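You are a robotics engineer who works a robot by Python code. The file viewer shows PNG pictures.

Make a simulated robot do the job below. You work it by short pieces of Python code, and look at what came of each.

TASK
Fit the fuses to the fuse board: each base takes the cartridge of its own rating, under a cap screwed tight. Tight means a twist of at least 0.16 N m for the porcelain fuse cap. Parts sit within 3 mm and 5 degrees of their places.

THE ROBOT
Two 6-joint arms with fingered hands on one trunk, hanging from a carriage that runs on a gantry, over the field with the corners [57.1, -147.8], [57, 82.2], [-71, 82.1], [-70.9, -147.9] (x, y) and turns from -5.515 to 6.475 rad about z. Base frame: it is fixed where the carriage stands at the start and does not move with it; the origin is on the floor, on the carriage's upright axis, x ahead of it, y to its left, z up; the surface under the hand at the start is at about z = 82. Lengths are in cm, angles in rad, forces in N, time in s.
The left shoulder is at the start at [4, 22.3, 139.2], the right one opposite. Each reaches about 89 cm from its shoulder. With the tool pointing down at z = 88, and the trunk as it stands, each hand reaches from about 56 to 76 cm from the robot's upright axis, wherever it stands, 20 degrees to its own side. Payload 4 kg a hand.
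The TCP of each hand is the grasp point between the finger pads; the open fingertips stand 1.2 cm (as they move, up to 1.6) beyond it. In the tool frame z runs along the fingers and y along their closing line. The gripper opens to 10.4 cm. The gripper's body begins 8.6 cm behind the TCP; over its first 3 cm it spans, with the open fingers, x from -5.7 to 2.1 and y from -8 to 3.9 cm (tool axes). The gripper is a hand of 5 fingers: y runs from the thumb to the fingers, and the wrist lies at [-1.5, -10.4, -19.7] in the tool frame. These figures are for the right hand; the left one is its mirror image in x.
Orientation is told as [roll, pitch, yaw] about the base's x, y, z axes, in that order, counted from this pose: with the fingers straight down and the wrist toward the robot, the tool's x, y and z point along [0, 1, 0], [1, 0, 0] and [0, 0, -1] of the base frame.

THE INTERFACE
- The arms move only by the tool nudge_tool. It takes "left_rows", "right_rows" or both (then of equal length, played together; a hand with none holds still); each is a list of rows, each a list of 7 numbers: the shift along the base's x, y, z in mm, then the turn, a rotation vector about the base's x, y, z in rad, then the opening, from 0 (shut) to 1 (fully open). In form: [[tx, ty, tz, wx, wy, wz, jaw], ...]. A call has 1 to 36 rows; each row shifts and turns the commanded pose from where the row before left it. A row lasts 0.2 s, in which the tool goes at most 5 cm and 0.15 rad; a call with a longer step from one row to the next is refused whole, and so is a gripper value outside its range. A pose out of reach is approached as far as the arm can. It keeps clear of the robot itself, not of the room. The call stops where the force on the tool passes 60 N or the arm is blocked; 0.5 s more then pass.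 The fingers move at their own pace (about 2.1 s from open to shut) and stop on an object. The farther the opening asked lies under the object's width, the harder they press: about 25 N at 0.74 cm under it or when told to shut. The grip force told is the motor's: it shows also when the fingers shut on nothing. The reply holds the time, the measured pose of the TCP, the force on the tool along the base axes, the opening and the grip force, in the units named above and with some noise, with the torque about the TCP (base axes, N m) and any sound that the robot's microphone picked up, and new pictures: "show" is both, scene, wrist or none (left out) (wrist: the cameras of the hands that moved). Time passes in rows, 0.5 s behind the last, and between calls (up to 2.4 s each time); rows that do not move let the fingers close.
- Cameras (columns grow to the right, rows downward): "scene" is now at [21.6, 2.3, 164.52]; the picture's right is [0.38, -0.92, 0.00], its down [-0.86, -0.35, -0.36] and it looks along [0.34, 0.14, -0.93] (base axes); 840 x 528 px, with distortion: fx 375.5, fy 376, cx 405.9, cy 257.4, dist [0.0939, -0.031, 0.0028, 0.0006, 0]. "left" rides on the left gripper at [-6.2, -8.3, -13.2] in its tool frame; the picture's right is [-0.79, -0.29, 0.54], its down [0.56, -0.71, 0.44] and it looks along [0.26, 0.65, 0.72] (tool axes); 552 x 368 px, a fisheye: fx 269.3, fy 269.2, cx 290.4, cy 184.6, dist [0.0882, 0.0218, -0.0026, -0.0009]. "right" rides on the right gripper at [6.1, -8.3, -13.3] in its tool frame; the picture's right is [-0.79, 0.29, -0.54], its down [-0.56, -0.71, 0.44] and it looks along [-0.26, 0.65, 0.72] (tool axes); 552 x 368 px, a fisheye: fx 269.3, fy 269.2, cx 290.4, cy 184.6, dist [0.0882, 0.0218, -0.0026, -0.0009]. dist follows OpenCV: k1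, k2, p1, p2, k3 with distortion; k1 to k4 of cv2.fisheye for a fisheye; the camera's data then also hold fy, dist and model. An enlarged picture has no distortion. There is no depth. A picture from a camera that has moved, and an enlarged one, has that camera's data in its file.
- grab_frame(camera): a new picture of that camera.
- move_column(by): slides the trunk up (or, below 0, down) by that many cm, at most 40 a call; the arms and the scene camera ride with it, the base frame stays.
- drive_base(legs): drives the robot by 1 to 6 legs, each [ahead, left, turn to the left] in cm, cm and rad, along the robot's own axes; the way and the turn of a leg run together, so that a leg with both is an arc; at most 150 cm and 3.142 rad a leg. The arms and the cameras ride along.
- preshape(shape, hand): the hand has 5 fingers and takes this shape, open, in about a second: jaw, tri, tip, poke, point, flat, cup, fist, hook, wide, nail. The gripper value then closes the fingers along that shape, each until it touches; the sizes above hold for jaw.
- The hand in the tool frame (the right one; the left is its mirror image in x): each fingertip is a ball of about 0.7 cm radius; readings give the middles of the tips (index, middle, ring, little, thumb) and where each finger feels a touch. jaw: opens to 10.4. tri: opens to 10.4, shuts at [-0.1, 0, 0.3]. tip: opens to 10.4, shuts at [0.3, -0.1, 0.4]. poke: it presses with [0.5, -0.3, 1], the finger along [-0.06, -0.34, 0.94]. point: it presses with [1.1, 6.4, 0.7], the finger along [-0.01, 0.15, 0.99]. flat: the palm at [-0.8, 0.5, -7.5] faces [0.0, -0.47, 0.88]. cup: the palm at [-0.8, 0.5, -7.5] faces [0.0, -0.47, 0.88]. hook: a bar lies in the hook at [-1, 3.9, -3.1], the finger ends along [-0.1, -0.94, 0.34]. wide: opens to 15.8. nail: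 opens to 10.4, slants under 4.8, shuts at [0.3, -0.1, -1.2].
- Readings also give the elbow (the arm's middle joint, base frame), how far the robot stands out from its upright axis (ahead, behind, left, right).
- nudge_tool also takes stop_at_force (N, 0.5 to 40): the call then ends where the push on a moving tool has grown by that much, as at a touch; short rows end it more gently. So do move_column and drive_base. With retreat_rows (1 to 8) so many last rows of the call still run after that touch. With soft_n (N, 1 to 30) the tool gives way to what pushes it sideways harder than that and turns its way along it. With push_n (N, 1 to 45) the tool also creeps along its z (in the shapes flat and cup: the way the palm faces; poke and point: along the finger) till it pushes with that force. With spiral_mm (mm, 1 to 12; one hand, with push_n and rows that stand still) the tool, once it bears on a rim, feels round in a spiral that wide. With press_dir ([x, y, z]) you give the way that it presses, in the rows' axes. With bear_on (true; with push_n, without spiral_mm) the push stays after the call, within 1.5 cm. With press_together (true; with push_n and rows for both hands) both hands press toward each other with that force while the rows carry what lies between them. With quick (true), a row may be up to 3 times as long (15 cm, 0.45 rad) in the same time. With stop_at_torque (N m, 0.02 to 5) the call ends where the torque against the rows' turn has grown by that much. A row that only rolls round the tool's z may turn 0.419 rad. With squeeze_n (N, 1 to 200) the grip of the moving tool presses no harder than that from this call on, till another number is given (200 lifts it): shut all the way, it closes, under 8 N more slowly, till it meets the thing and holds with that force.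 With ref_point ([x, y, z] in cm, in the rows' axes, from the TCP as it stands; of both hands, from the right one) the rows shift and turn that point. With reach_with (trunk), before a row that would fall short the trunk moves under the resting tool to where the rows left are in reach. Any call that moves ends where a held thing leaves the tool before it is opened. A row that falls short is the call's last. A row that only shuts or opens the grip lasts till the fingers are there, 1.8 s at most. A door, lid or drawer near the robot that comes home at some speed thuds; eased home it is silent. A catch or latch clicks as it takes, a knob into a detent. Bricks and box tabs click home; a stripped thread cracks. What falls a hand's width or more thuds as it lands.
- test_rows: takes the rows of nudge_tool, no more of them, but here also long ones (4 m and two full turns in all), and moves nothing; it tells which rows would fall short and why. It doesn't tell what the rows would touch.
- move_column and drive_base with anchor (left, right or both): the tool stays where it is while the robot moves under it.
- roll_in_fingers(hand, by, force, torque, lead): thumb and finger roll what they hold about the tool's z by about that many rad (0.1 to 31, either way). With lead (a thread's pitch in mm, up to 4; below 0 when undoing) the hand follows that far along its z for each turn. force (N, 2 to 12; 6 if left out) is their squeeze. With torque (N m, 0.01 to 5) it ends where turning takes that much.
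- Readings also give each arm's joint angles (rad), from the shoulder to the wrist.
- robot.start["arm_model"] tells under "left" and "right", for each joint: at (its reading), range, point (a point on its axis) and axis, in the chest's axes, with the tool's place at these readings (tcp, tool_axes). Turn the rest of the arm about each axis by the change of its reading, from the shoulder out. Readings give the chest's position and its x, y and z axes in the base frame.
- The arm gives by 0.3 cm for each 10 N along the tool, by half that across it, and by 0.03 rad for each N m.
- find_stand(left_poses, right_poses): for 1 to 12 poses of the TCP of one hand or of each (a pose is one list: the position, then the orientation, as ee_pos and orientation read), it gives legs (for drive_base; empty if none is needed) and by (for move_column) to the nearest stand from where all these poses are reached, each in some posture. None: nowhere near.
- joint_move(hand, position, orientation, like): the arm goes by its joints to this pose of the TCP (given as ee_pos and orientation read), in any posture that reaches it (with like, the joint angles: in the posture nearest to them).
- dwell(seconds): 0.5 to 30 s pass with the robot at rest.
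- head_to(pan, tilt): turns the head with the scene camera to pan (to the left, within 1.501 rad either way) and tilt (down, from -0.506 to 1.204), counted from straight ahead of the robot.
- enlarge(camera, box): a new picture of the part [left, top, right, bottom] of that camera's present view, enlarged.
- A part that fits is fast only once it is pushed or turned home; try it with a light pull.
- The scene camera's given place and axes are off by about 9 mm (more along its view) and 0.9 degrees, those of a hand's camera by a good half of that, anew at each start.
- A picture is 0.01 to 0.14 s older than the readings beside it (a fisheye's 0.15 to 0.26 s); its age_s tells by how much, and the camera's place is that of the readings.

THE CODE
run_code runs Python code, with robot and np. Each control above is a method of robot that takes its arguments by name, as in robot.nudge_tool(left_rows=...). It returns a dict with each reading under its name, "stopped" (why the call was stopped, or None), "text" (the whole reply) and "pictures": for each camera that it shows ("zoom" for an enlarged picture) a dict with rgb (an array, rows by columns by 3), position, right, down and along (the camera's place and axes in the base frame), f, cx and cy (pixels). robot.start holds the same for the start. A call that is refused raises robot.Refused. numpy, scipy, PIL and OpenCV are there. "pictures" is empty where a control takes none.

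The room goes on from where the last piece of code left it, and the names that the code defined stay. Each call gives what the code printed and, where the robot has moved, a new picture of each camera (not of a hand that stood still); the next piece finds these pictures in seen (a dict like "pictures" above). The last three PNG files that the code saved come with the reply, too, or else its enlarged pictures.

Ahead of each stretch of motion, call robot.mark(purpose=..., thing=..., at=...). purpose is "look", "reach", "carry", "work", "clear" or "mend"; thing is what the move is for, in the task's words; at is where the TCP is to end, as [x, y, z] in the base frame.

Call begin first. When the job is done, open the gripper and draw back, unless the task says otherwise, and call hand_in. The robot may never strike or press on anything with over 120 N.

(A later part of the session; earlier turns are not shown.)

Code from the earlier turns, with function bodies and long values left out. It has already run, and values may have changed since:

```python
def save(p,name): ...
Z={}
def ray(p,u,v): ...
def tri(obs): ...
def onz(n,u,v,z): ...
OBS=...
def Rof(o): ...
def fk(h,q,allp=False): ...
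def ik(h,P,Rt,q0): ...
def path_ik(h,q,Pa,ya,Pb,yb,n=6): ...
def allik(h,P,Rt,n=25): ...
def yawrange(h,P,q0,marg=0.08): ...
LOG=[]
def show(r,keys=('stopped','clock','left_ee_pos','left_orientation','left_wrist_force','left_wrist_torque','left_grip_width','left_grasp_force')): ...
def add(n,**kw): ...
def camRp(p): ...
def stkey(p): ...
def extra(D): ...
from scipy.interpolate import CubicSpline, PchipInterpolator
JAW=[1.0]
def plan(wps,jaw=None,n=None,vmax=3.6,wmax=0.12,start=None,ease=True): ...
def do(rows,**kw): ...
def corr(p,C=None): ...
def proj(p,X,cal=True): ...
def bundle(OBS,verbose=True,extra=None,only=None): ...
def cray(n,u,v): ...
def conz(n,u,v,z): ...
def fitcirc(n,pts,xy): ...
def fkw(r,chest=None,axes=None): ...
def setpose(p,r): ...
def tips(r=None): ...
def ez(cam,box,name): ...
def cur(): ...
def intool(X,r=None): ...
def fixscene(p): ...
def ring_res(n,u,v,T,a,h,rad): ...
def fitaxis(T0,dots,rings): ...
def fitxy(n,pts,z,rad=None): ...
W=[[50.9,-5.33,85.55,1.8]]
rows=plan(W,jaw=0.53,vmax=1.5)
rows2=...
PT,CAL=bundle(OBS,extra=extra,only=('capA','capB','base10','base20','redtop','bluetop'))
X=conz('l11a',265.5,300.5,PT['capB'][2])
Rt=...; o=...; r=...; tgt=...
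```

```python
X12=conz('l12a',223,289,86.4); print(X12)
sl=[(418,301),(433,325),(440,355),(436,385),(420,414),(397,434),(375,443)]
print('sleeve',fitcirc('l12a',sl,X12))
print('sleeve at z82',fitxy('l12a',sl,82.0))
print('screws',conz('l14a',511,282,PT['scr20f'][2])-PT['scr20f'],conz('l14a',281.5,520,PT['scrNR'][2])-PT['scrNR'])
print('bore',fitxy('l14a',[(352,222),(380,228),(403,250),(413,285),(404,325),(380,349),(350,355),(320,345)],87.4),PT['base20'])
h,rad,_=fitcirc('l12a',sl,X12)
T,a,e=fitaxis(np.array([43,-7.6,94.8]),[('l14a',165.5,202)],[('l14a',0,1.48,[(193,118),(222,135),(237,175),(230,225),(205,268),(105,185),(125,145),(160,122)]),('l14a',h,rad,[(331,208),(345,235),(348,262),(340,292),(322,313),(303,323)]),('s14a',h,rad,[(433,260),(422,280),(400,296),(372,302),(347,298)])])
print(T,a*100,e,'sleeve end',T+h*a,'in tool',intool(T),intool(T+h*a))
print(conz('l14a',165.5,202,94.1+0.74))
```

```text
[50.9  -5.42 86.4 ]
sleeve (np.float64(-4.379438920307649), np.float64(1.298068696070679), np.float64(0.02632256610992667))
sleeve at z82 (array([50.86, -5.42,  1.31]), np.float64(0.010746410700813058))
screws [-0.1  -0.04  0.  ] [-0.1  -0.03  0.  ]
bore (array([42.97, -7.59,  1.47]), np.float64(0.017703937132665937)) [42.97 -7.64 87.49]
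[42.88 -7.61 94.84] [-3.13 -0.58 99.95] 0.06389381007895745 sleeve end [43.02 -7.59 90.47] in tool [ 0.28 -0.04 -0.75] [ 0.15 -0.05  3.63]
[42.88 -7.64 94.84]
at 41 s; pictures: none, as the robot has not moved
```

```python
rows=[[-0.3,-0.2,-3,0,0,0,0],[0,0,-4,0,0,0,0]]+[[0,0,-4,0,0,0,0]]*4+[[0,0,-3,0,0,0,0],[0,0,-2,0,0,0,0]]+[[0,0,-1.5,0,0,0,0]]*12
r=do(rows,stop_at_force=3)
print(cur())
ez('left',[240,190,380,330],'l15a'); ez('scene',[320,200,370,255],'s15a'); fixscene(Z['s15a'])
```

```text
clock: 44.3
left_ee_pos: [43.24, -7.57, 90.81]
left_orientation: [-0.002, -0.003, 1.805]
left_wrist_force: [2.6, 0.7, -1.8]
left_wrist_torque: [0.01, -0.01, -0.02]
left_grip_width: 2.75
left_grasp_force: 13.9
left_fingertips: [[-0.69, 1.82, 0.43], [0.95, 1.98, 0.35], [2.74, -0.44, -6.56], [4.23, -0.75, -6.97], [0.07, -2.24, 0.32]]
left_touch: [[-0.55, 1.48, 0.45], [0.96, 1.52, 0.31], -, -, [0.13, -1.7, 0.26]]
left_joint angles: [0.407, -0.161, 0.0, 1.183, -0.778, -1.758, 1.789]
left joints allow a turn about the tool's z of: [3.84, -0.524]
chest position: [-6.96, -38.06, 139.12]
stopped in row 13 (left hand): the force on the tool changed by as much as was asked; the commanded pose now lies on the row's line, as far along as the tool got
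(array([43.29, -7.55, 90.85]), array([-0. , -0. ,  1.8]))
l15a 3.55 times; 
s15a 9.59 times;
at 44 s; pictures: scene, left, 094_zoom.png, 095_zoom.png
```

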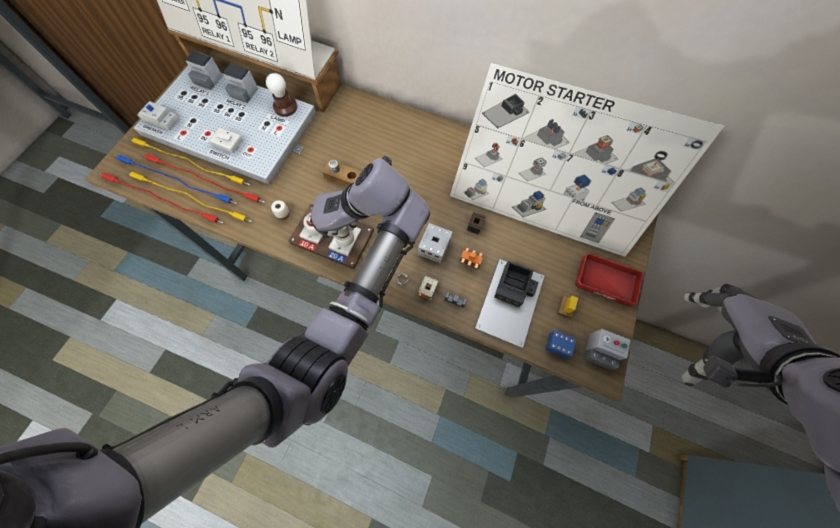

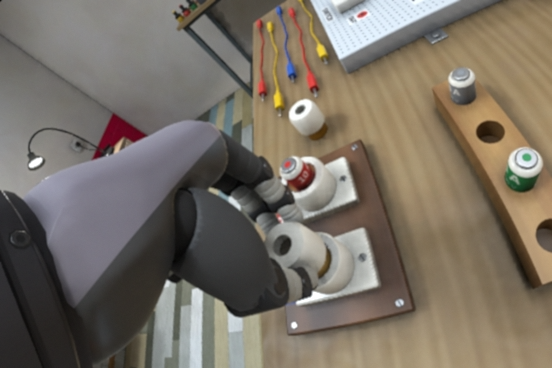

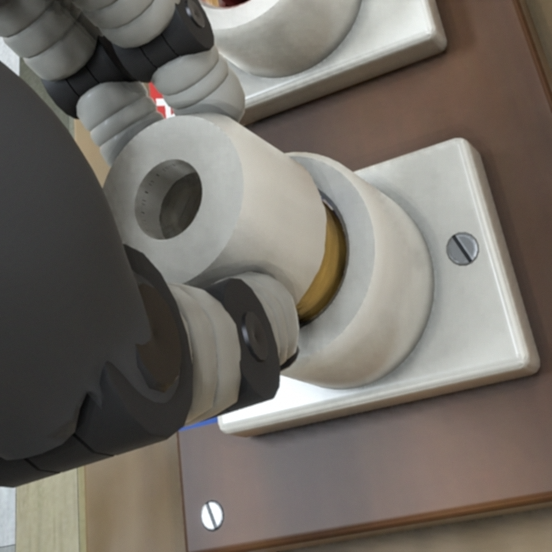

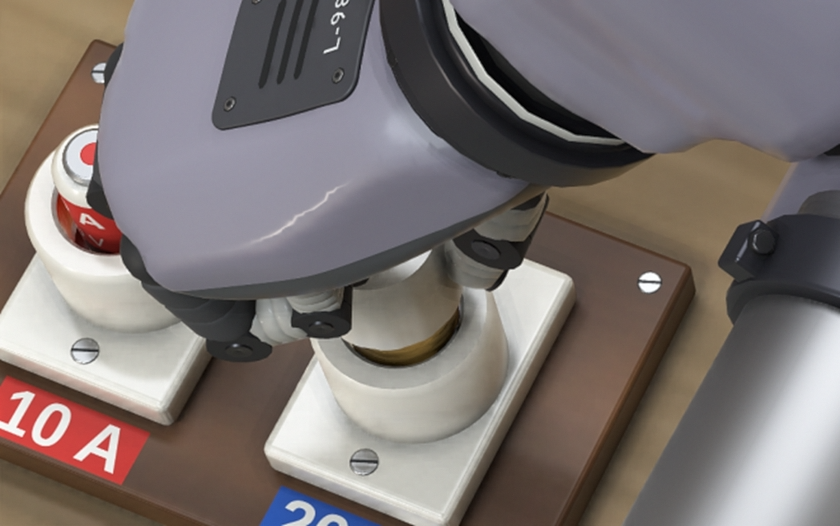

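```python
def turnrows(total,jaw,step=0.26):
    n=int(np.ceil(abs(total)/step))+1
    w=np.ones(n); w[0]=0.5; w[-1]=0.5; w*=total/w.sum()
    return [[0,0,0,0,0,float(x),jaw] for x in w]
p,o=cur(); X=conz('l15a',169,199.5,p[2]+0.74); print(X,intool(X))
ref=[float(X[0]-p[0]),float(X[1]-p[1]),0.0]
rows=turnrows(-3.6,0.0)
t=robot.test_rows(left_rows=rows)['text']; print(t)
if t.startswith('every row'):
    robot.mark(purpose='work',thing='porcelain fuse cap',at=[42.9,-7.85,90.6])
    r=do(rows,ref_point=ref,push_n=3,stop_at_torque=0.2); print(cur())
    ez('left',[240,190,380,330],'l16a'); ez('scene',[320,200,370,255],'s16a'); fixscene(Z['s16a'])
```

```text
[43.1  -7.66 91.59] [ 0.21 -0.06 -0.74]
every row is in reach
left fingertips at the last pose, as now bent (base frame): [[42.1, -9.3, 90.5], [43.7, -9.8, 90.6], [45.9, -7.8, 97.4], [47.5, -7.9, 97.9], [43.6, -5.5, 90.6]]
clock: 47.8
left_ee_pos: [42.69, -7.73, 90.68]
left_orientation: [0.002, -0.004, -1.794]
left_wrist_force: [-0.7, 0.2, 0.1]
left_wrist_torque: [0.0, 0.03, 0.02]
left_grip_width: 2.67
left_grasp_force: 14.1
left_fingertips: [[-0.69, 1.82, 0.43], [0.97, 2.07, 0.41], [2.74, -0.44, -6.56], [4.23, -0.75, -6.97], [0.06, -2.3, 0.29]]
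left_touch: [[-0.64, 1.4, 0.42], [0.99, 1.5, 0.4], -, -, [0.19, -1.8, 0.36]]
left_joint angles: [0.511, 0.267, 0.0, 1.22, 0.89, -1.902, -1.726]
left joints allow a turn about the tool's z of: [0.175, -4.189]
chest position: [-6.97, -38.06, 139.11]
(array([42.69, -7.61, 90.58]), array([ 0.  , -0.01, -1.79]))
l16a 3.55 times; 
s16a 9.59 times;
at 48 s; pictures: scene, left, 099_zoom.png, 100_zoom.png
```

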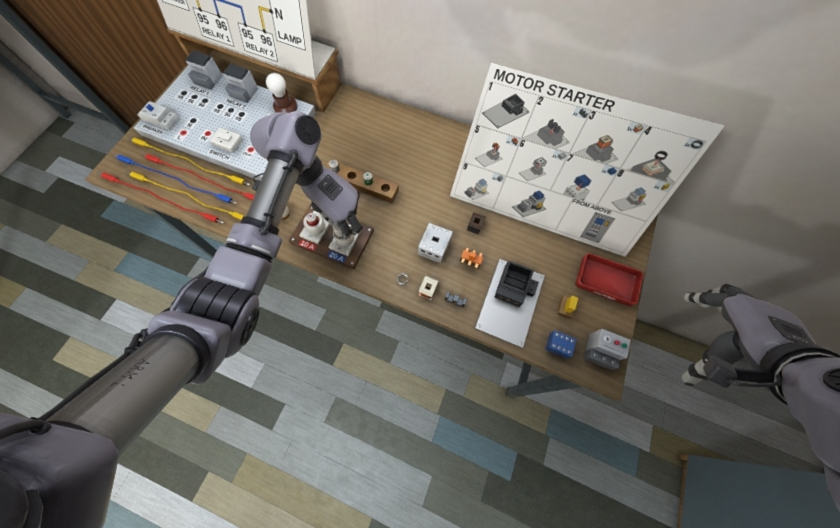

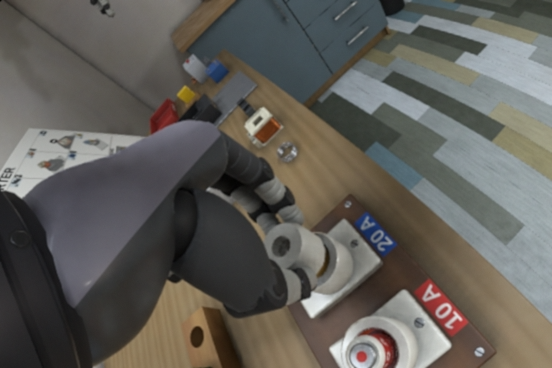

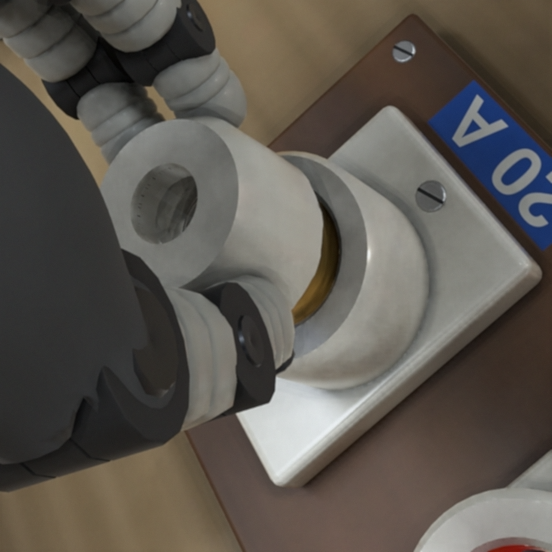

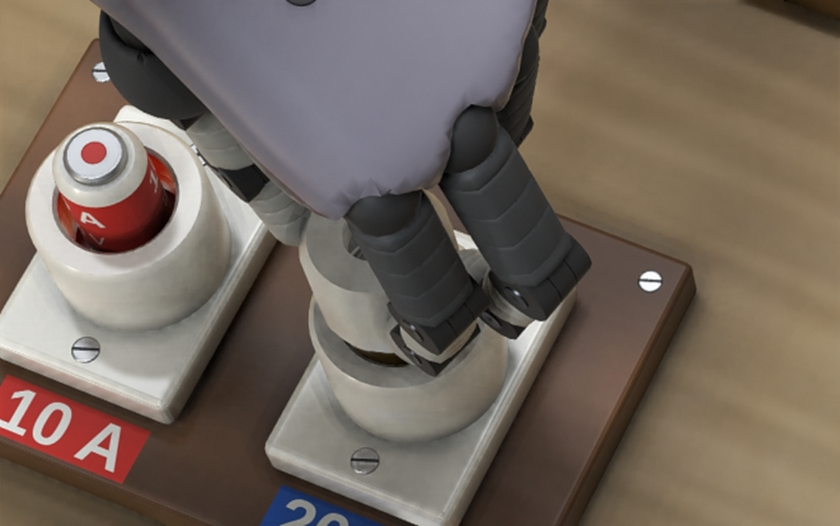

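```python
def tight_print(r):
    print({k:r[k] for k in ('stopped','clock','left_ee_pos','left_orientation','left_wrist_force','left_wrist_torque','left_grip_width','left_grasp_force')})
def quiet(rows,**kw):
    r=robot.nudge_tool(left_rows=rows,**kw); JAW[0]=rows[-1][6]; LOG.append(r); tight_print(r)
    ex=[l for l in r['text'].split('\n') if not l.startswith(('left_','right_','trunk','stands','chest','head','robot x','clock','left joints'))]
    if ex: print('  >>',ex)
    return r
OFF=np.array([0.22,-0.05,0])
def refpt():
    p,o=cur(); v=Rof(o)@OFF; return [float(v[0]),float(v[1]),0.0]
def regrip(yaw_to,sq=10):
    p,o=cur(); rows=[[0,0,0,0,0,0,0.46]]+turnrows(yaw_to-o[2],0.46,step=0.39)+[[0,0,0,0,0,0,0.0]]
    return quiet(rows,ref_point=refpt(),squeeze_n=sq)
def stroke(yaw_to,tq=0.2,step=0.26):
    p,o=cur(); return quiet(turnrows(yaw_to-o[2],0.0,step=step),ref_point=refpt(),push_n=2.5,stop_at_torque=tq)
p,o=cur(); X=conz('l16a',164,203.5,p[2]+0.74); print(X,intool(X))
t=robot.test_rows(left_rows=turnrows(2.1-o[2],0.46,step=0.39))['text']; print(t)
if t.startswith('every row'):
    robot.mark(purpose='work',thing='porcelain fuse cap',at=[42.8,-7.65,90.3])
    r=regrip(2.1); print(cur(),r['left_fingertips'])
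    ez('left',[240,190,380,330],'l17a')
```

```text
[43.02 -7.6  91.32] [ 0.32 -0.08 -0.74]
every row is in reach
left fingertips at the last pose, as now bent (base frame): [[42.3, -5.7, 90.2], [40.8, -6.4, 90.2], [40.6, -9.4, 97.1], [39.3, -10.4, 97.6], [43.8, -9.6, 90.3]]
{'stopped': None, 'clock': 53.2, 'left_ee_pos': [43.02, -7.44, 90.56], 'left_orientation': [-0.003, -0.005, 2.101], 'left_wrist_force': [-0.1, -0.2, -0.4], 'left_wrist_torque': [0.03, 0.01, 0.02], 'left_grip_width': 2.86, 'left_grasp_force': 10.3}
(array([43.15, -7.49, 90.56]), array([-0. , -0. ,  2.1])) [[-0.69, 1.82, 0.43], [1.03, 1.84, 0.44], [2.6, -0.76, -6.0], [4.27, -0.91, -6.53], [0.06, -2.3, 0.29]]
l17a 3.55 times;
at 53 s; pictures: scene, left, 104_zoom.png
```

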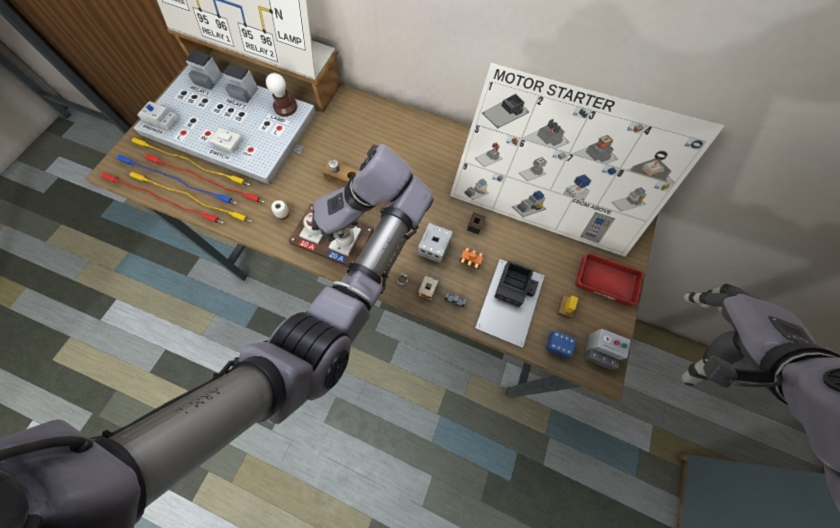

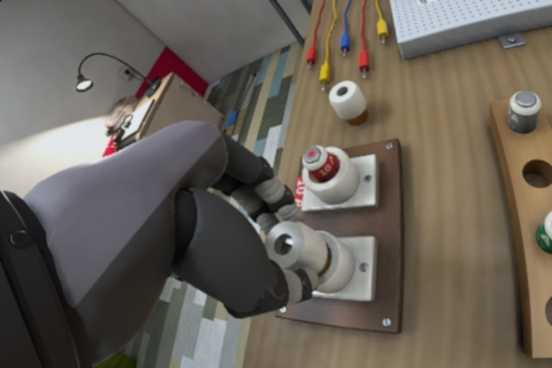

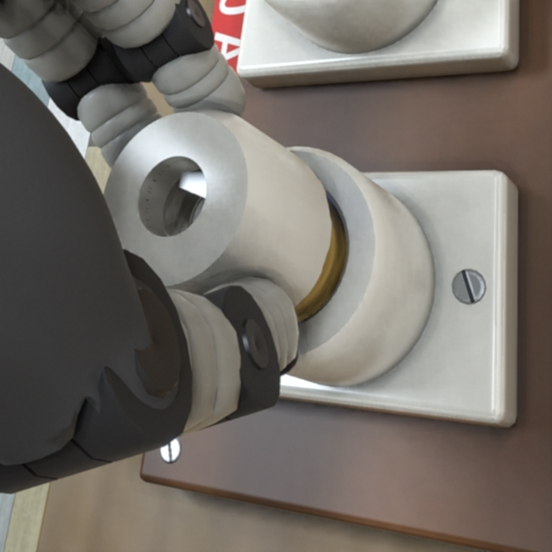

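```python
r=stroke(-1.8); print(cur())
ez('left',[240,190,380,330],'l18a')
```

```text
{'stopped': None, 'clock': 57.0, 'left_ee_pos': [42.91, -7.7, 90.48], 'left_orientation': [-0.001, -0.003, -1.805], 'left_wrist_force': [2.5, -0.2, 2.3], 'left_wrist_torque': [-0.01, 0.0, -0.02], 'left_grip_width': 2.84, 'left_grasp_force': 10.2}
(array([42.86, -7.66, 90.27]), array([ 0.  , -0.  , -1.81]))
l18a 3.55 times;
at 57 s; pictures: scene, left, 107_zoom.png
```

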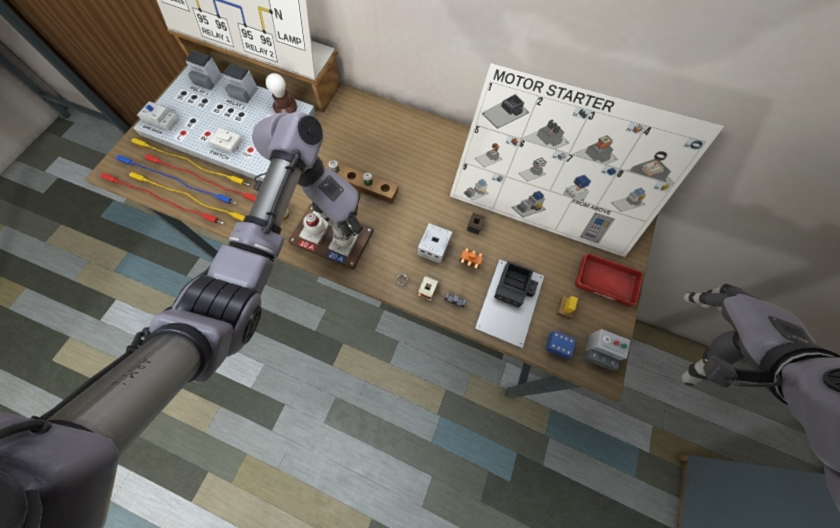

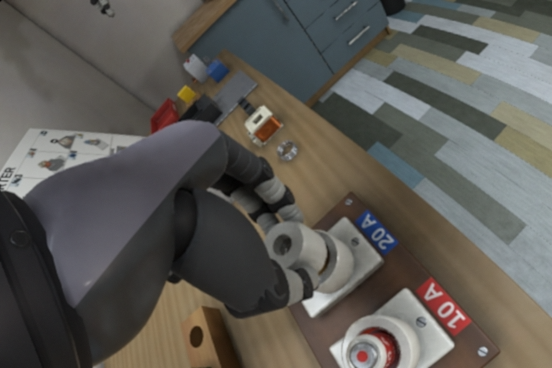

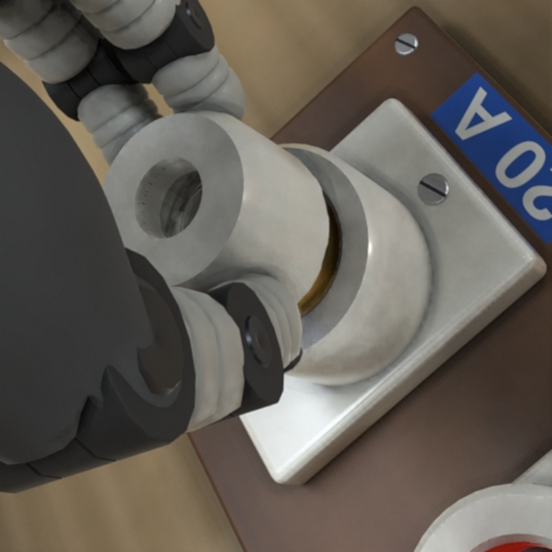

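```python
r=regrip(2.1); print(cur())
r=stroke(-1.8); print(cur())
ez('left',[240,190,380,330],'l19a')
```

```text
{'stopped': None, 'clock': 62.8, 'left_ee_pos': [43.05, -7.49, 90.16], 'left_orientation': [0.003, 0.0, 2.105], 'left_wrist_force': [0.9, 0.1, 0.0], 'left_wrist_torque': [0.0, -0.01, 0.0], 'left_grip_width': 2.89, 'left_grasp_force': 10.3}
(array([42.97, -7.44, 90.07]), array([ 0.  , -0.  ,  2.11]))
{'stopped': None, 'clock': 66.5, 'left_ee_pos': [42.96, -7.88, 90.0], 'left_orientation': [0.006, -0.001, -1.804], 'left_wrist_force': [5.0, 0.4, 1.0], 'left_wrist_torque': [0.03, -0.02, 0.03], 'left_grip_width': 2.8, 'left_grasp_force': 10.1}
(array([42.88, -7.79, 89.96]), array([ 0.01, -0.  , -1.8 ]))
l19a 3.55 times;
at 67 s; pictures: scene, left, 111_zoom.png
```

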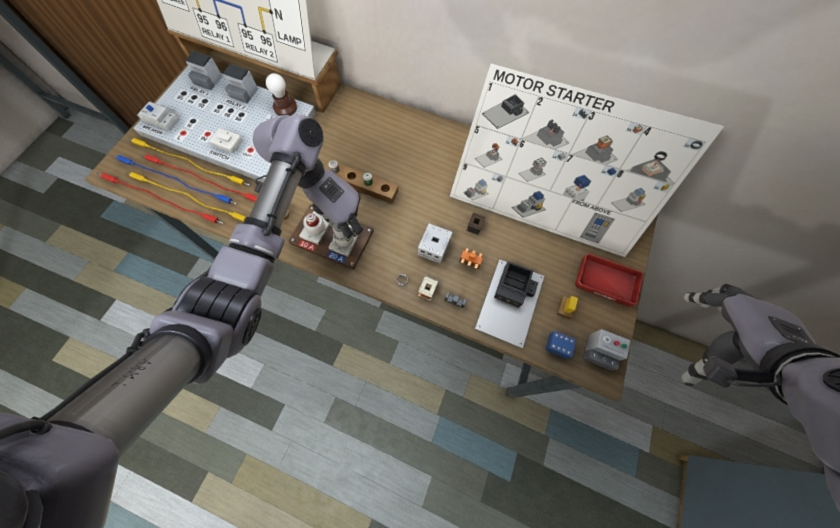

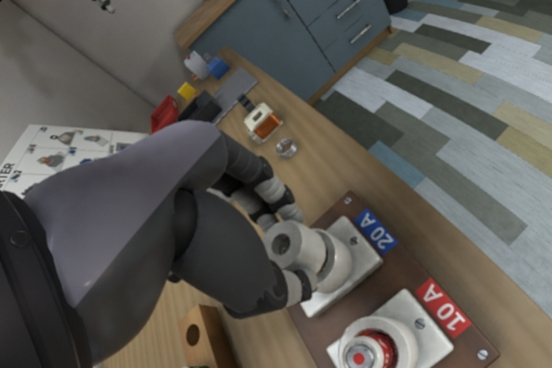

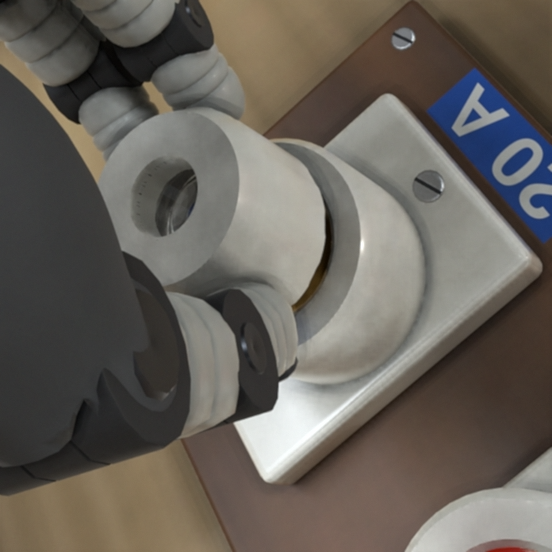

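```python
def topz(n,u,v,xy):
    o,d=cray(n,u,v); t=((np.array(xy[:2])-o[:2])@d[:2])/(d[:2]@d[:2]); return (o+t*d)
print(topz('l15a',169,199.5,PT['base20']),topz('l16a',164,203.5,PT['base20']),topz('l17a',172.5,196.5,PT['base20']),topz('l18a',168.5,198,PT['base20']),topz('l19a',163.5,196,PT['base20']))
OFF=np.array([0.19,-0.05,0])
r=regrip(2.1); print(cur())
r=stroke(-1.8); print(cur())
ez('left',[240,190,380,330],'l20a')
```

```text
[43.01 -7.59 91.45] [43.03 -7.61 91.31] [43.   -7.57 91.2 ] [43.04 -7.61 91.1 ] [43.01 -7.62 91.08]
{'stopped': None, 'clock': 72.5, 'left_ee_pos': [43.03, -7.42, 89.96], 'left_orientation': [-0.003, -0.003, 2.104], 'left_wrist_force': [0.4, 0.6, 0.2], 'left_wrist_torque': [0.02, 0.01, -0.02], 'left_grip_width': 2.82, 'left_grasp_force': 6.4}
(array([43.03, -7.48, 89.82]), array([-0.01, -0.  ,  2.1 ]))
{'stopped': None, 'clock': 76.3, 'left_ee_pos': [42.87, -7.75, 89.59], 'left_orientation': [0.007, -0.005, -1.804], 'left_wrist_force': [2.3, -1.8, 2.9], 'left_wrist_torque': [0.02, -0.03, 0.03], 'left_grip_width': 2.72, 'left_grasp_force': 10.0}
(array([42.79, -7.74, 89.47]), array([ 0.01, -0.01, -1.8 ]))
l20a 3.55 times;
at 76 s; pictures: scene, left, 115_zoom.png
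```

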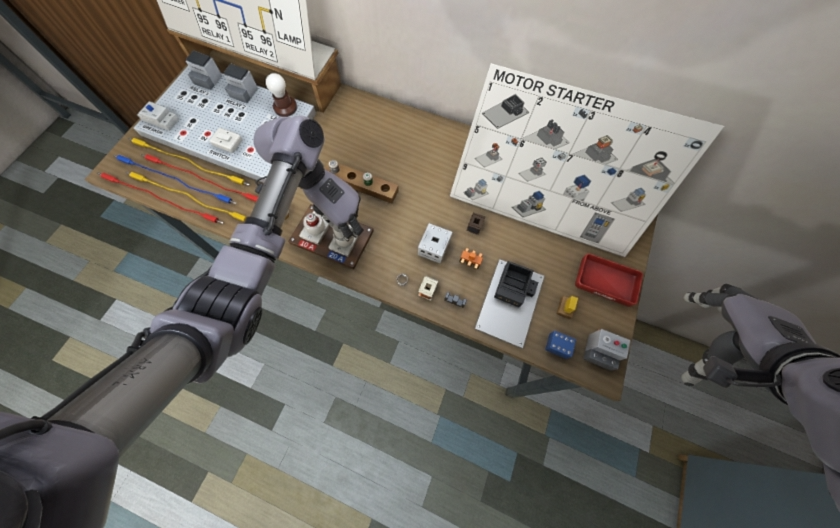

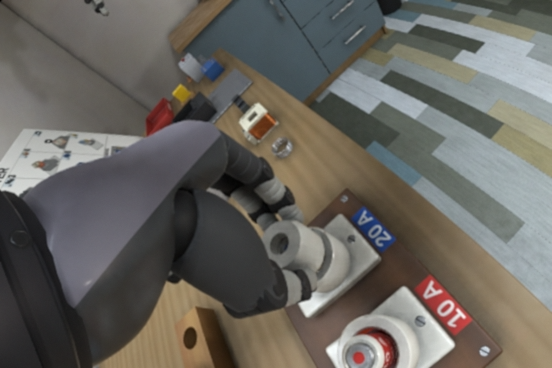

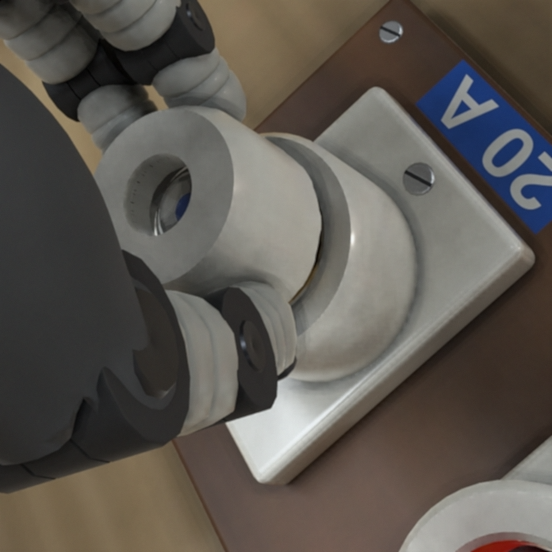

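```python
print(topz('l20a',158,194.5,PT['base20']))
def regrip(yaw_to,sq=10,dz=0.15,dxy=(0,0)):
    p,o=cur(); tr=turnrows(yaw_to-o[2],0.46,step=0.39)
    rows=[[0,0,0,0,0,0,0.46]]+tr+[[0,0,0,0,0,0,0.0]]
    # the small shift rides on one short first turning row
    rows.insert(1,[dxy[0]*10,dxy[1]*10,dz*10,0,0,0.1,0.46]); rows[2][5]-=0.0; rows[-2][5]-=0.1
    return quiet(rows,ref_point=refpt(),squeeze_n=sq)
r=regrip(2.1,dz=0.45); print(cur())
r=stroke(-1.8); print(cur())
ez('left',[240,190,380,330],'l21a')
```

```text
[42.97 -7.64 90.64]
{'stopped': None, 'clock': 82.2, 'left_ee_pos': [43.05, -7.43, 89.83], 'left_orientation': [-0.001, 0.006, 2.105], 'left_wrist_force': [1.1, 0.2, 0.7], 'left_wrist_torque': [-0.03, 0.0, 0.01], 'left_grip_width': 2.56, 'left_grasp_force': 10.2}
(array([43.01, -7.63, 89.74]), array([-0. ,  0. ,  2.1]))
{'stopped': 'stopped in row 17 (left hand): the torque grew by the amount asked; the commanded pose is now the measured one', 'clock': 86.2, 'left_ee_pos': [42.97, -7.63, 89.51], 'left_orientation': [0.01, -0.009, -1.65], 'left_wrist_force': [2.1, 0.4, 2.4], 'left_wrist_torque': [0.04, 0.01, 0.13], 'left_grip_width': 2.67, 'left_grasp_force': 10.4}
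  >> ['stopped in row 17 (left hand): the torque grew by the amount asked; the commanded pose is now the measured one']
(array([42.94, -7.76, 89.53]), array([ 0.01, -0.01, -1.65]))
l21a 3.55 times;
at 86 s; pictures: scene, left, 119_zoom.png
```

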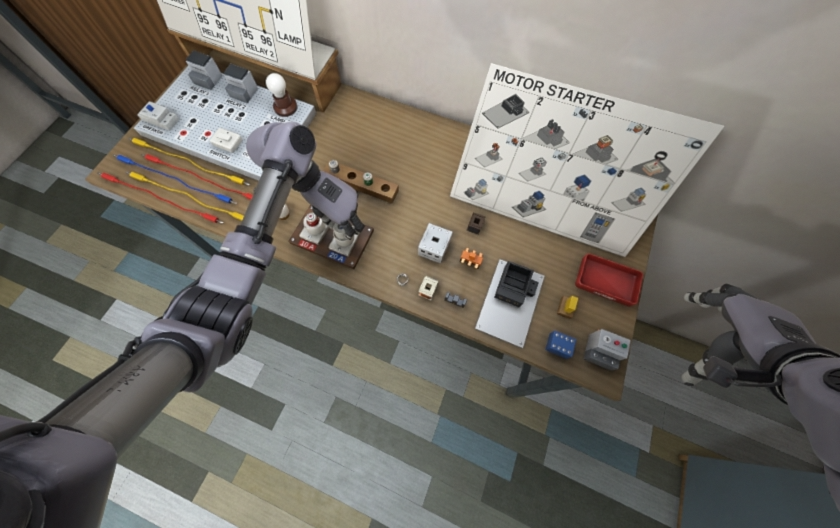

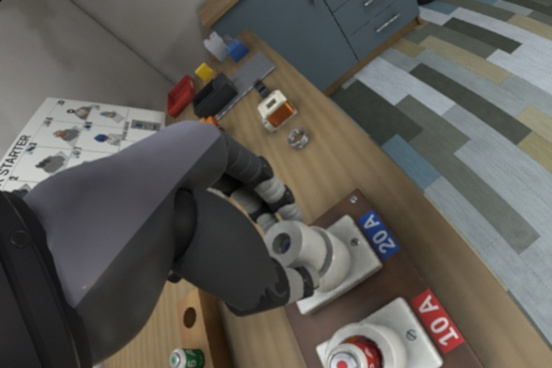

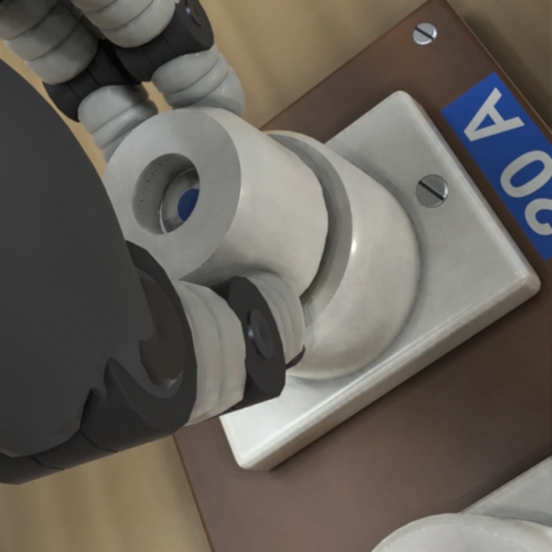

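```python
print(topz('l21a',166.5,193.5,PT['base20']), [l for l in LOG[-1]['text'].split('\n') if 'allow' in l])
r=quiet([[0,0,0,0,0,-0.035,0.0]]*7,ref_point=refpt(),squeeze_n=15,stop_at_torque=0.15); print(cur(),r['left_fingertips'])
ez('left',[240,190,380,330],'l22a')
```

```text
[43.   -7.62 90.58] ["left joints allow a turn about the tool's z of: [0.524, -4.189]"]
{'stopped': 'stopped in row 4 (left hand): the torque grew by the amount asked; the commanded pose is now the measured one', 'clock': 87.5, 'left_ee_pos': [42.98, -7.64, 89.53], 'left_orientation': [0.006, -0.009, -1.751], 'left_wrist_force': [2.1, 1.2, -0.3], 'left_wrist_torque': [0.05, -0.04, 0.28], 'left_grip_width': 2.66, 'left_grasp_force': 15.5}
  >> ['stopped in row 4 (left hand): the torque grew by the amount asked; the commanded pose is now the measured one']
(array([42.95, -7.67, 89.54]), array([ 0.01, -0.01, -1.75])) [[-0.64, 1.92, 0.37], [1.01, 1.89, 0.4], [2.72, -0.49, -6.57], [4.29, -0.7, -7.08], [-0.22, -2.19, 0.3]]
l22a 3.55 times;
at 88 s; pictures: scene, left, 122_zoom.png
```

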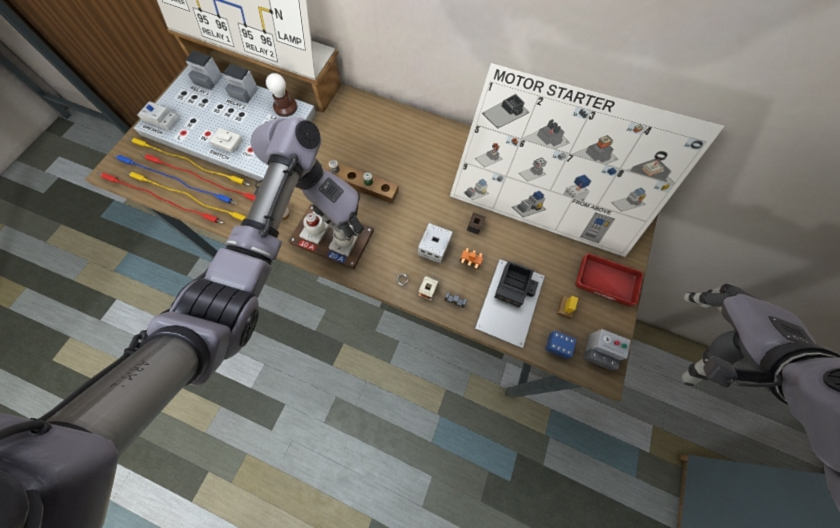

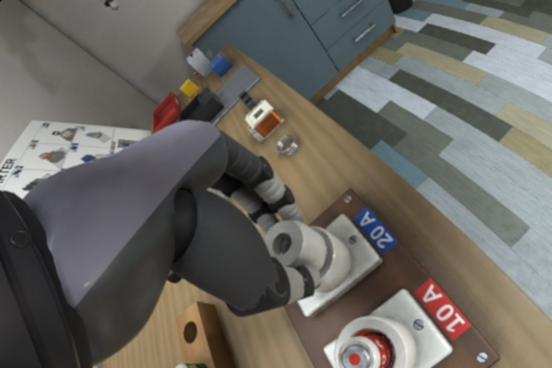

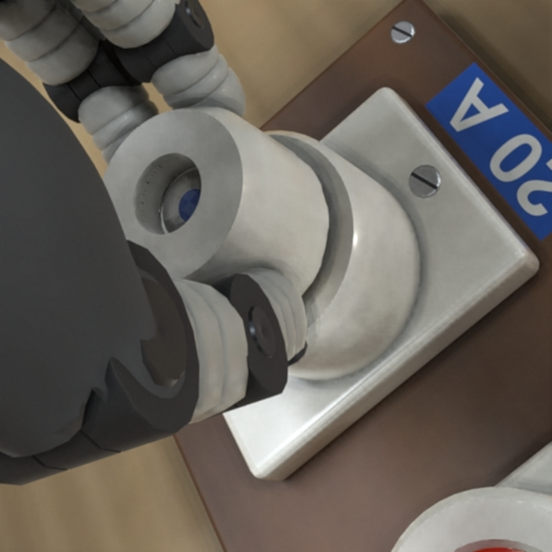

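```python
def plan(wps,jaw=None,vmax=3.6,wmax=0.12,start=None,wlim=0.147):
    p,o=cur() if start is None else start
    W=np.array([np.r_[p,o[2]]]+[np.array(w,float) for w in wps])
    seg=np.maximum(np.linalg.norm(np.diff(W[:,:3],axis=0),axis=1)/vmax,np.abs(np.diff(W[:,3]))/wmax)+1e-6
    T=np.r_[0,np.cumsum(seg)]; sp=PchipInterpolator(T,W) if len(W)>2 else (lambda t: W[0]+(W[1]-W[0])*np.asarray(t)[:,None]/T[-1])
    n=max(2,int(np.ceil(T[-1]*1.25))+1); j1=JAW[0] if jaw is None else jaw
    while True:
        u=np.linspace(0,1,n+1); s=(0.5*u+0.5*(0.5-0.5*np.cos(np.pi*u)))
        D=np.diff(sp(s*T[-1]),axis=0)
        if np.linalg.norm(D[:,:3],axis=1).max()<4.9 and np.abs(D[:,3]).max()<wlim: break
        n+=1
    return [[float(x) for x in [*(d[:3]*10),0,0,d[3],j1]] for d in D]
p,o=cur(); ca=PT['capA']; YA=2.1
tA=ca-Rof([0,0,YA])@np.array([0.2,-0.05,0])
W=[[p[0],p[1],92.8,-1.65],[43.0,-5,93.8,-0.8],[43.4,5,93.4,1.0],[tA[0],tA[1]-0.3,91.5,1.85],[tA[0],tA[1],89.2,YA]]
rows=plan(W,jaw=0.53,vmax=2.4,wmax=0.27,wlim=0.33)
tB=PT['base10']-Rof([0,0,YA])@np.array([0.2,-0.05,0])
rows2=plan([[tA[0],tA[1],85.6,YA],[tA[0],tA[1]-1.5,93.9,YA],[tB[0],tB[1],94.6,YA],[tB[0],tB[1],90.8,YA]],jaw=0.53,vmax=6,start=(np.r_[tA[:2],89.2],[0,0,YA]))
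print(len(rows),len(rows2),robot.test_rows(left_rows=rows+rows2)['text'])
```

```text
21 8 every row is in reach
left fingertips at the last pose, as now bent (base frame): [[42.7, 2.1, 90.4], [41.2, 1.3, 90.5], [41.1, -1.7, 97.4], [39.8, -2.7, 97.9], [44.3, -1.7, 90.5]]
at 88 s; pictures: scene
```

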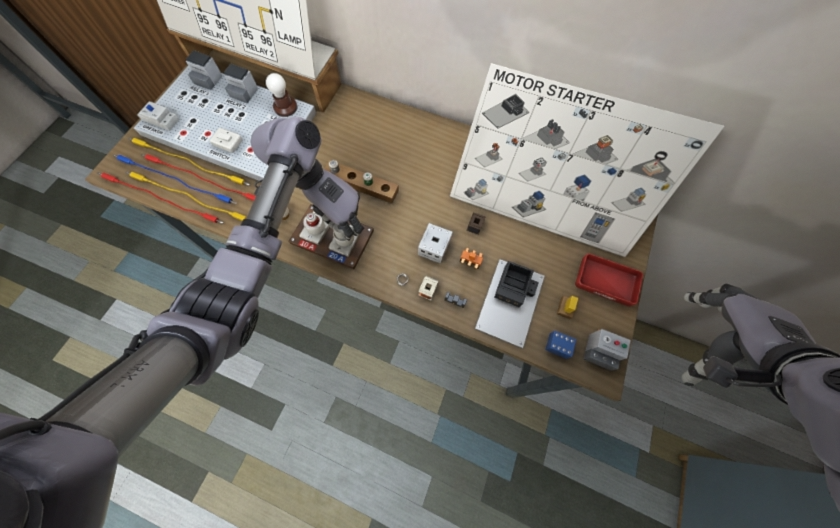

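```python
def level(rows,k=(1,2)):
    zt=Rof(cur()[1])[:,2]; w=np.cross(zt,[0,0,-1.0])
    for i in k: rows[i][3]+=float(w[0]/len(k)); rows[i][4]+=float(w[1]/len(k))
    return rows
robot.mark(purpose='clear',thing='porcelain fuse cap',at=[float(p[0]),float(p[1]),89.5])
r=quiet([[0,0,0,0,0,0,0.48]])
robot.mark(purpose='reach',thing='second porcelain fuse cap',at=[float(tA[0]),float(tA[1]),85.6])
rows=level(plan(W,jaw=0.53,vmax=2.4,wmax=0.27,wlim=0.33),k=(0,1))
r=quiet(rows,quick=True); print(cur())
ez('left',[250,185,375,310],'l23a'); ez('scene',[320,205,370,255],'s23a'); fixscene(Z['s23a'])
print(proj(Z['l23a'],PT['capA']),intool(PT['capA']))
```

```text
{'stopped': None, 'clock': 89.2, 'left_ee_pos': [42.86, -7.77, 89.65], 'left_orientation': [0.007, -0.012, -1.755], 'left_wrist_force': [-0.1, 0.2, 1.2], 'left_wrist_torque': [0.02, -0.04, -0.02], 'left_grip_width': 5.0, 'left_grasp_force': 0.0}
{'stopped': None, 'clock': 93.7, 'left_ee_pos': [43.77, 10.04, 89.1], 'left_orientation': [-0.002, -0.008, 2.108], 'left_wrist_force': [0.5, -0.4, 1.0], 'left_wrist_torque': [-0.02, 0.05, 0.02], 'left_grip_width': 5.41, 'left_grasp_force': 0.0}
(array([43.76,  9.92, 89.06]), array([-0.  , -0.01,  2.11]))
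l23a 4.07 times; 
s23a 10.53 times;
[[258.14 301.38]] [ 0.14 -0.07  2.65]
at 94 s; pictures: scene, left, 128_zoom.png, 129_zoom.png
```

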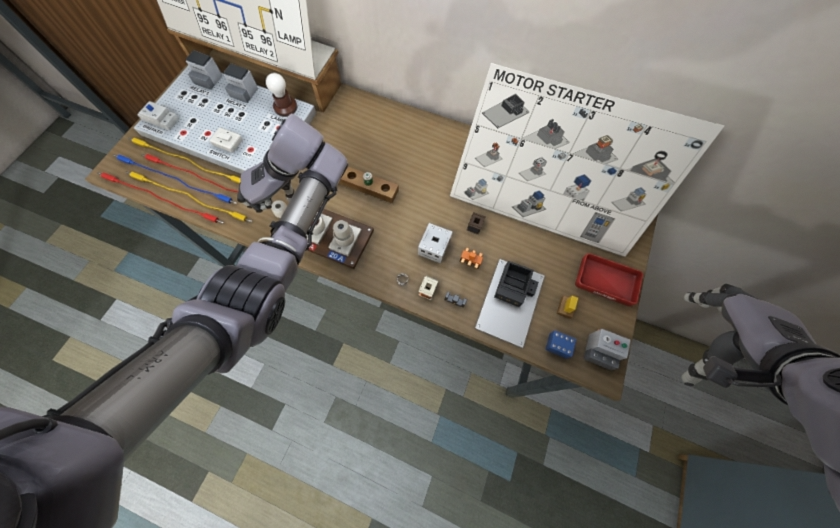

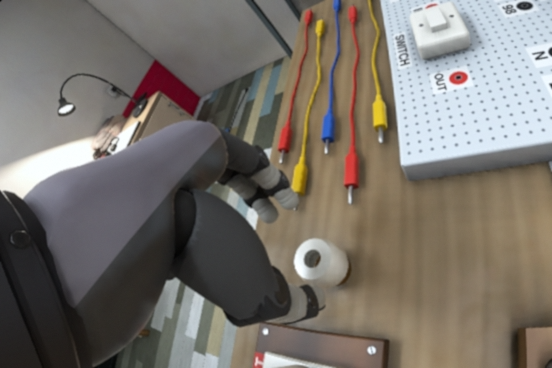

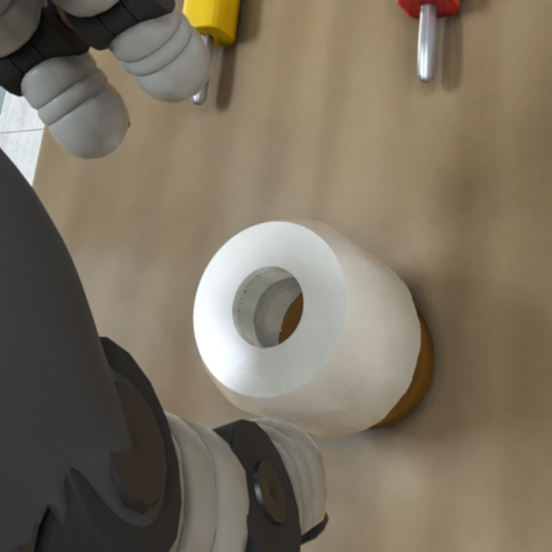

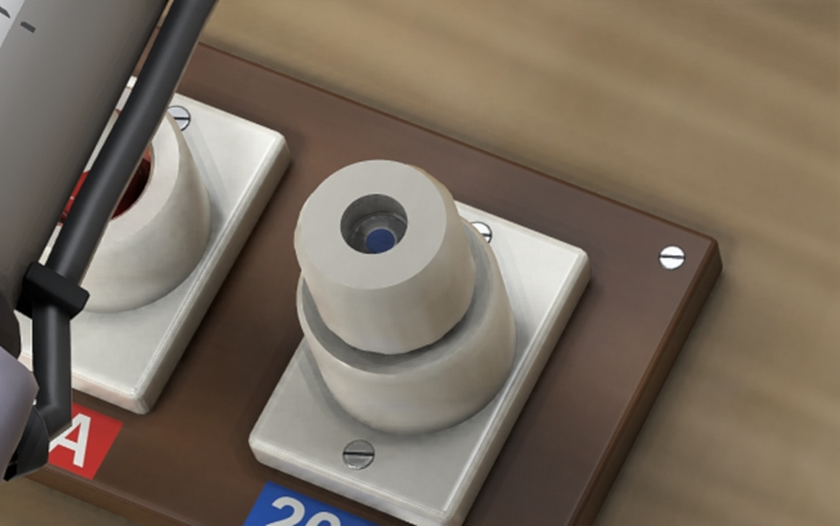

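```python
X=conz('l23a',268,306.5,86.4); print(X,intool(X))
p,o=cur(); Rt=Rof([0,0,YA]); tgt=X-Rt@np.array([0.2,-0.05,0])
r=quiet(level(plan([[tgt[0],tgt[1],85.65,YA]],jaw=0.53,vmax=1.3))); print(cur(),intool(X))
r=quiet([[0,0,0,0,0,0,0.0]]*3,squeeze_n=7.5); print(r['left_touch'],r['left_fingertips'])
ez('left',[235,180,355,300],'l24a'); print(proj(Z['l24a'],X)); HA=intool(X)
if r['left_grasp_force']>3 and r['left_grip_width']>2.3:
    p,o=cur(); tgt=PT['base10']-Rt@np.array([0.2,-0.06,0])
    robot.mark(purpose='carry',thing='second porcelain fuse cap',at=[float(tgt[0]),float(tgt[1]),90.8])
    r=quiet(plan([[p[0],p[1],89.5,YA],[p[0]-0.2,p[1]-2.0,93.9,YA],[tgt[0]+0.1,tgt[1]+1.2,94.7,YA],[tgt[0],tgt[1],94.1,YA]],jaw=0,vmax=2.4),squeeze_n=12); print(cur())
    ez('left',[240,190,380,330],'l25a'); ez('scene',[290,190,340,245],'s25a'); fixscene(Z['s25a'])
```

```text
[43.87  9.73 86.4 ] [ 0.01 -0.23  2.66]
{'stopped': None, 'clock': 95.0, 'left_ee_pos': [44.06, 10.16, 85.91], 'left_orientation': [0.002, 0.003, 2.097], 'left_wrist_force': [0.0, 0.2, 0.3], 'left_wrist_torque': [0.0, 0.01, -0.01], 'left_grip_width': 5.41, 'left_grasp_force': 0.0}
(array([44.04, 10.06, 85.76]), array([0. , 0. , 2.1])) [ 0.31 -0.2  -0.64]
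{'stopped': None, 'clock': 97.1, 'left_ee_pos': [44.05, 10.16, 85.94], 'left_orientation': [0.0, 0.003, 2.098], 'left_wrist_force': [1.0, -0.6, 0.1], 'left_wrist_torque': [-0.04, -0.03, -0.01], 'left_grip_width': 2.66, 'left_grasp_force': 5.5}
[[-0.47, 1.32, 0.38], [1.02, 1.49, 0.43], None, None, [0.14, -1.83, 0.25]] [[-0.61, 1.84, 0.36], [1.05, 2.07, 0.39], [2.63, -0.68, -5.9], [4.18, -0.94, -6.53], [-0.04, -2.36, 0.31]]
l24a 4.34 times; 
[[222.11 300.22]]
{'stopped': None, 'clock': 99.5, 'left_ee_pos': [43.23, 0.14, 94.12], 'left_orientation': [0.0, 0.001, 2.097], 'left_wrist_force': [-0.5, -0.6, 0.6], 'left_wrist_torque': [-0.01, -0.02, 0.0], 'left_grip_width': 2.49, 'left_grasp_force': 8.7}
(array([43.2 ,  0.09, 94.09]), array([-0. ,  0. ,  2.1]))
l25a 3.55 times; 
s25a 9.62 times;
at 100 s; pictures: scene, left, 133_zoom.png, 135_zoom.png, 136_zoom.png
```

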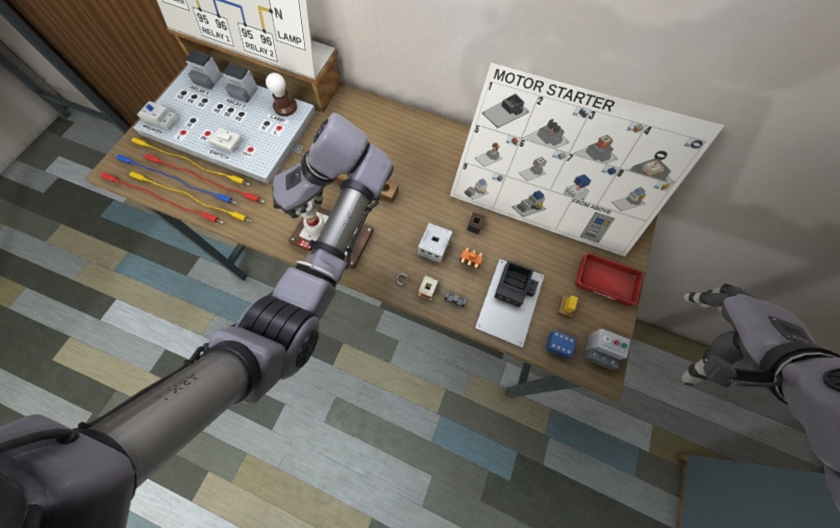

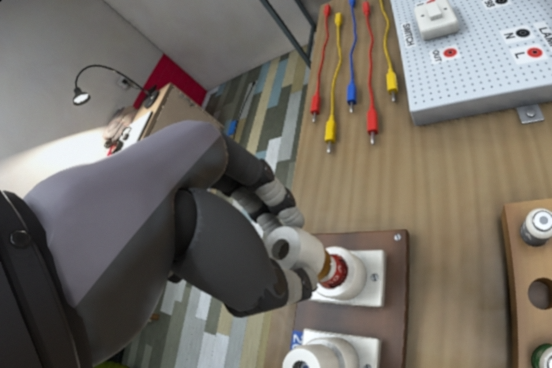

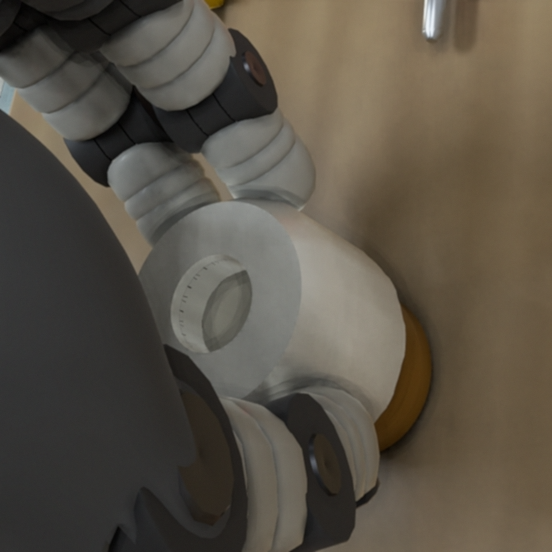

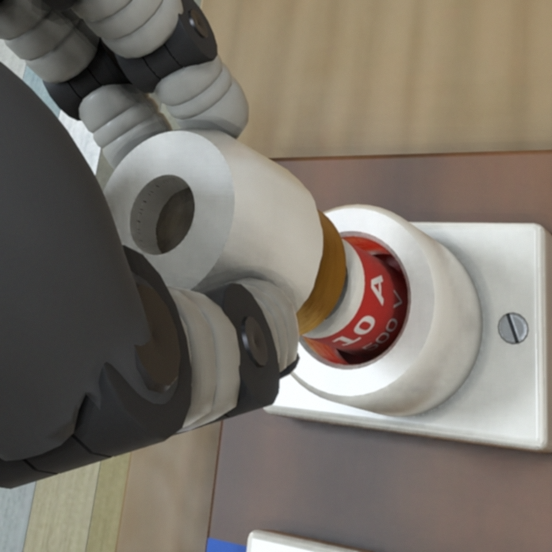

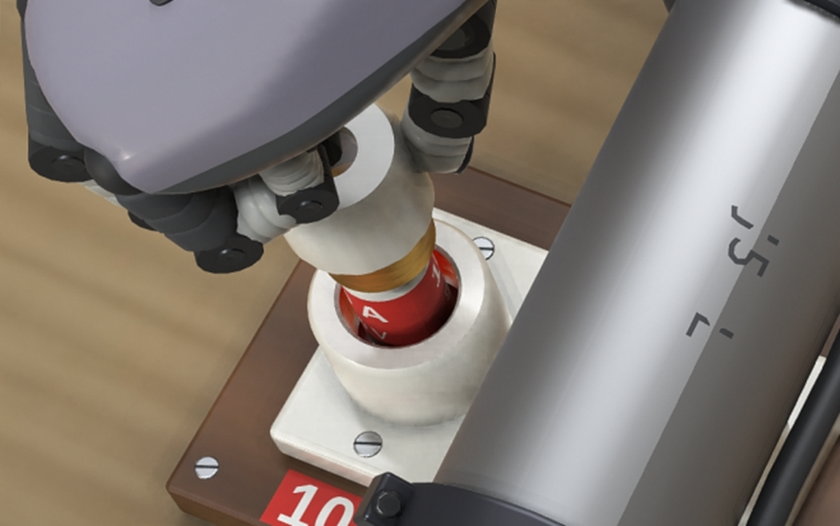

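```python
print('bore',fitxy('l25a',[(345,232),(375,237),(399,259),(411,295),(402,335),(378,361),(345,368),(315,358)],87.45),fitxy('s25a',[(461,285),(453,318),(425,341),(390,349),(355,338),(335,305),(448,250)],87.45),PT['base10'])
T,a,e=fitaxis(np.array([43,0,94.7]),[('l25a',162,214.5)],[('l25a',0,1.48,[(190,131),(218,146),(233,185),(226,238),(200,280),(103,195),(122,158),(155,134)]),('l25a',h,rad,[(328,218),(342,243),(346,272),(337,302),(320,323),(301,335)]),('s25a',h,rad,[(435,240),(426,265),(402,285),(372,292),(347,288)])])
print(T,a*100,e,'sleeve end',T+h*a,'in tool',intool(T),intool(T+h*a))
print(conz('l25a',162,214.5,94.09+0.6))
print('cartridge label top',fitxy('l25a',[(350,243),(362,268),(364,290),(355,315),(338,331),(318,338)],89.65-0.53,1.1))
```

```text
bore (array([43.  , -0.32,  1.5 ]), np.float64(0.01866241731410545)) (array([43.02,  0.08,  1.53]), np.float64(0.038561162960280226)) [43.   -0.03 87.49]
[42.8  -0.23 94.62] [-3.76  0.1  99.93] 0.06658578401172743 sleeve end [42.96 -0.23 90.25] in tool [ 0.51 -0.07 -0.53] [ 0.37 -0.16  3.84]
[42.85 -0.29 94.69]
cartridge label top (array([43.05, -0.32,  1.3 ]), np.float64(0.01927999552022963))
at 100 s; pictures: none, as the robot has not moved
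```

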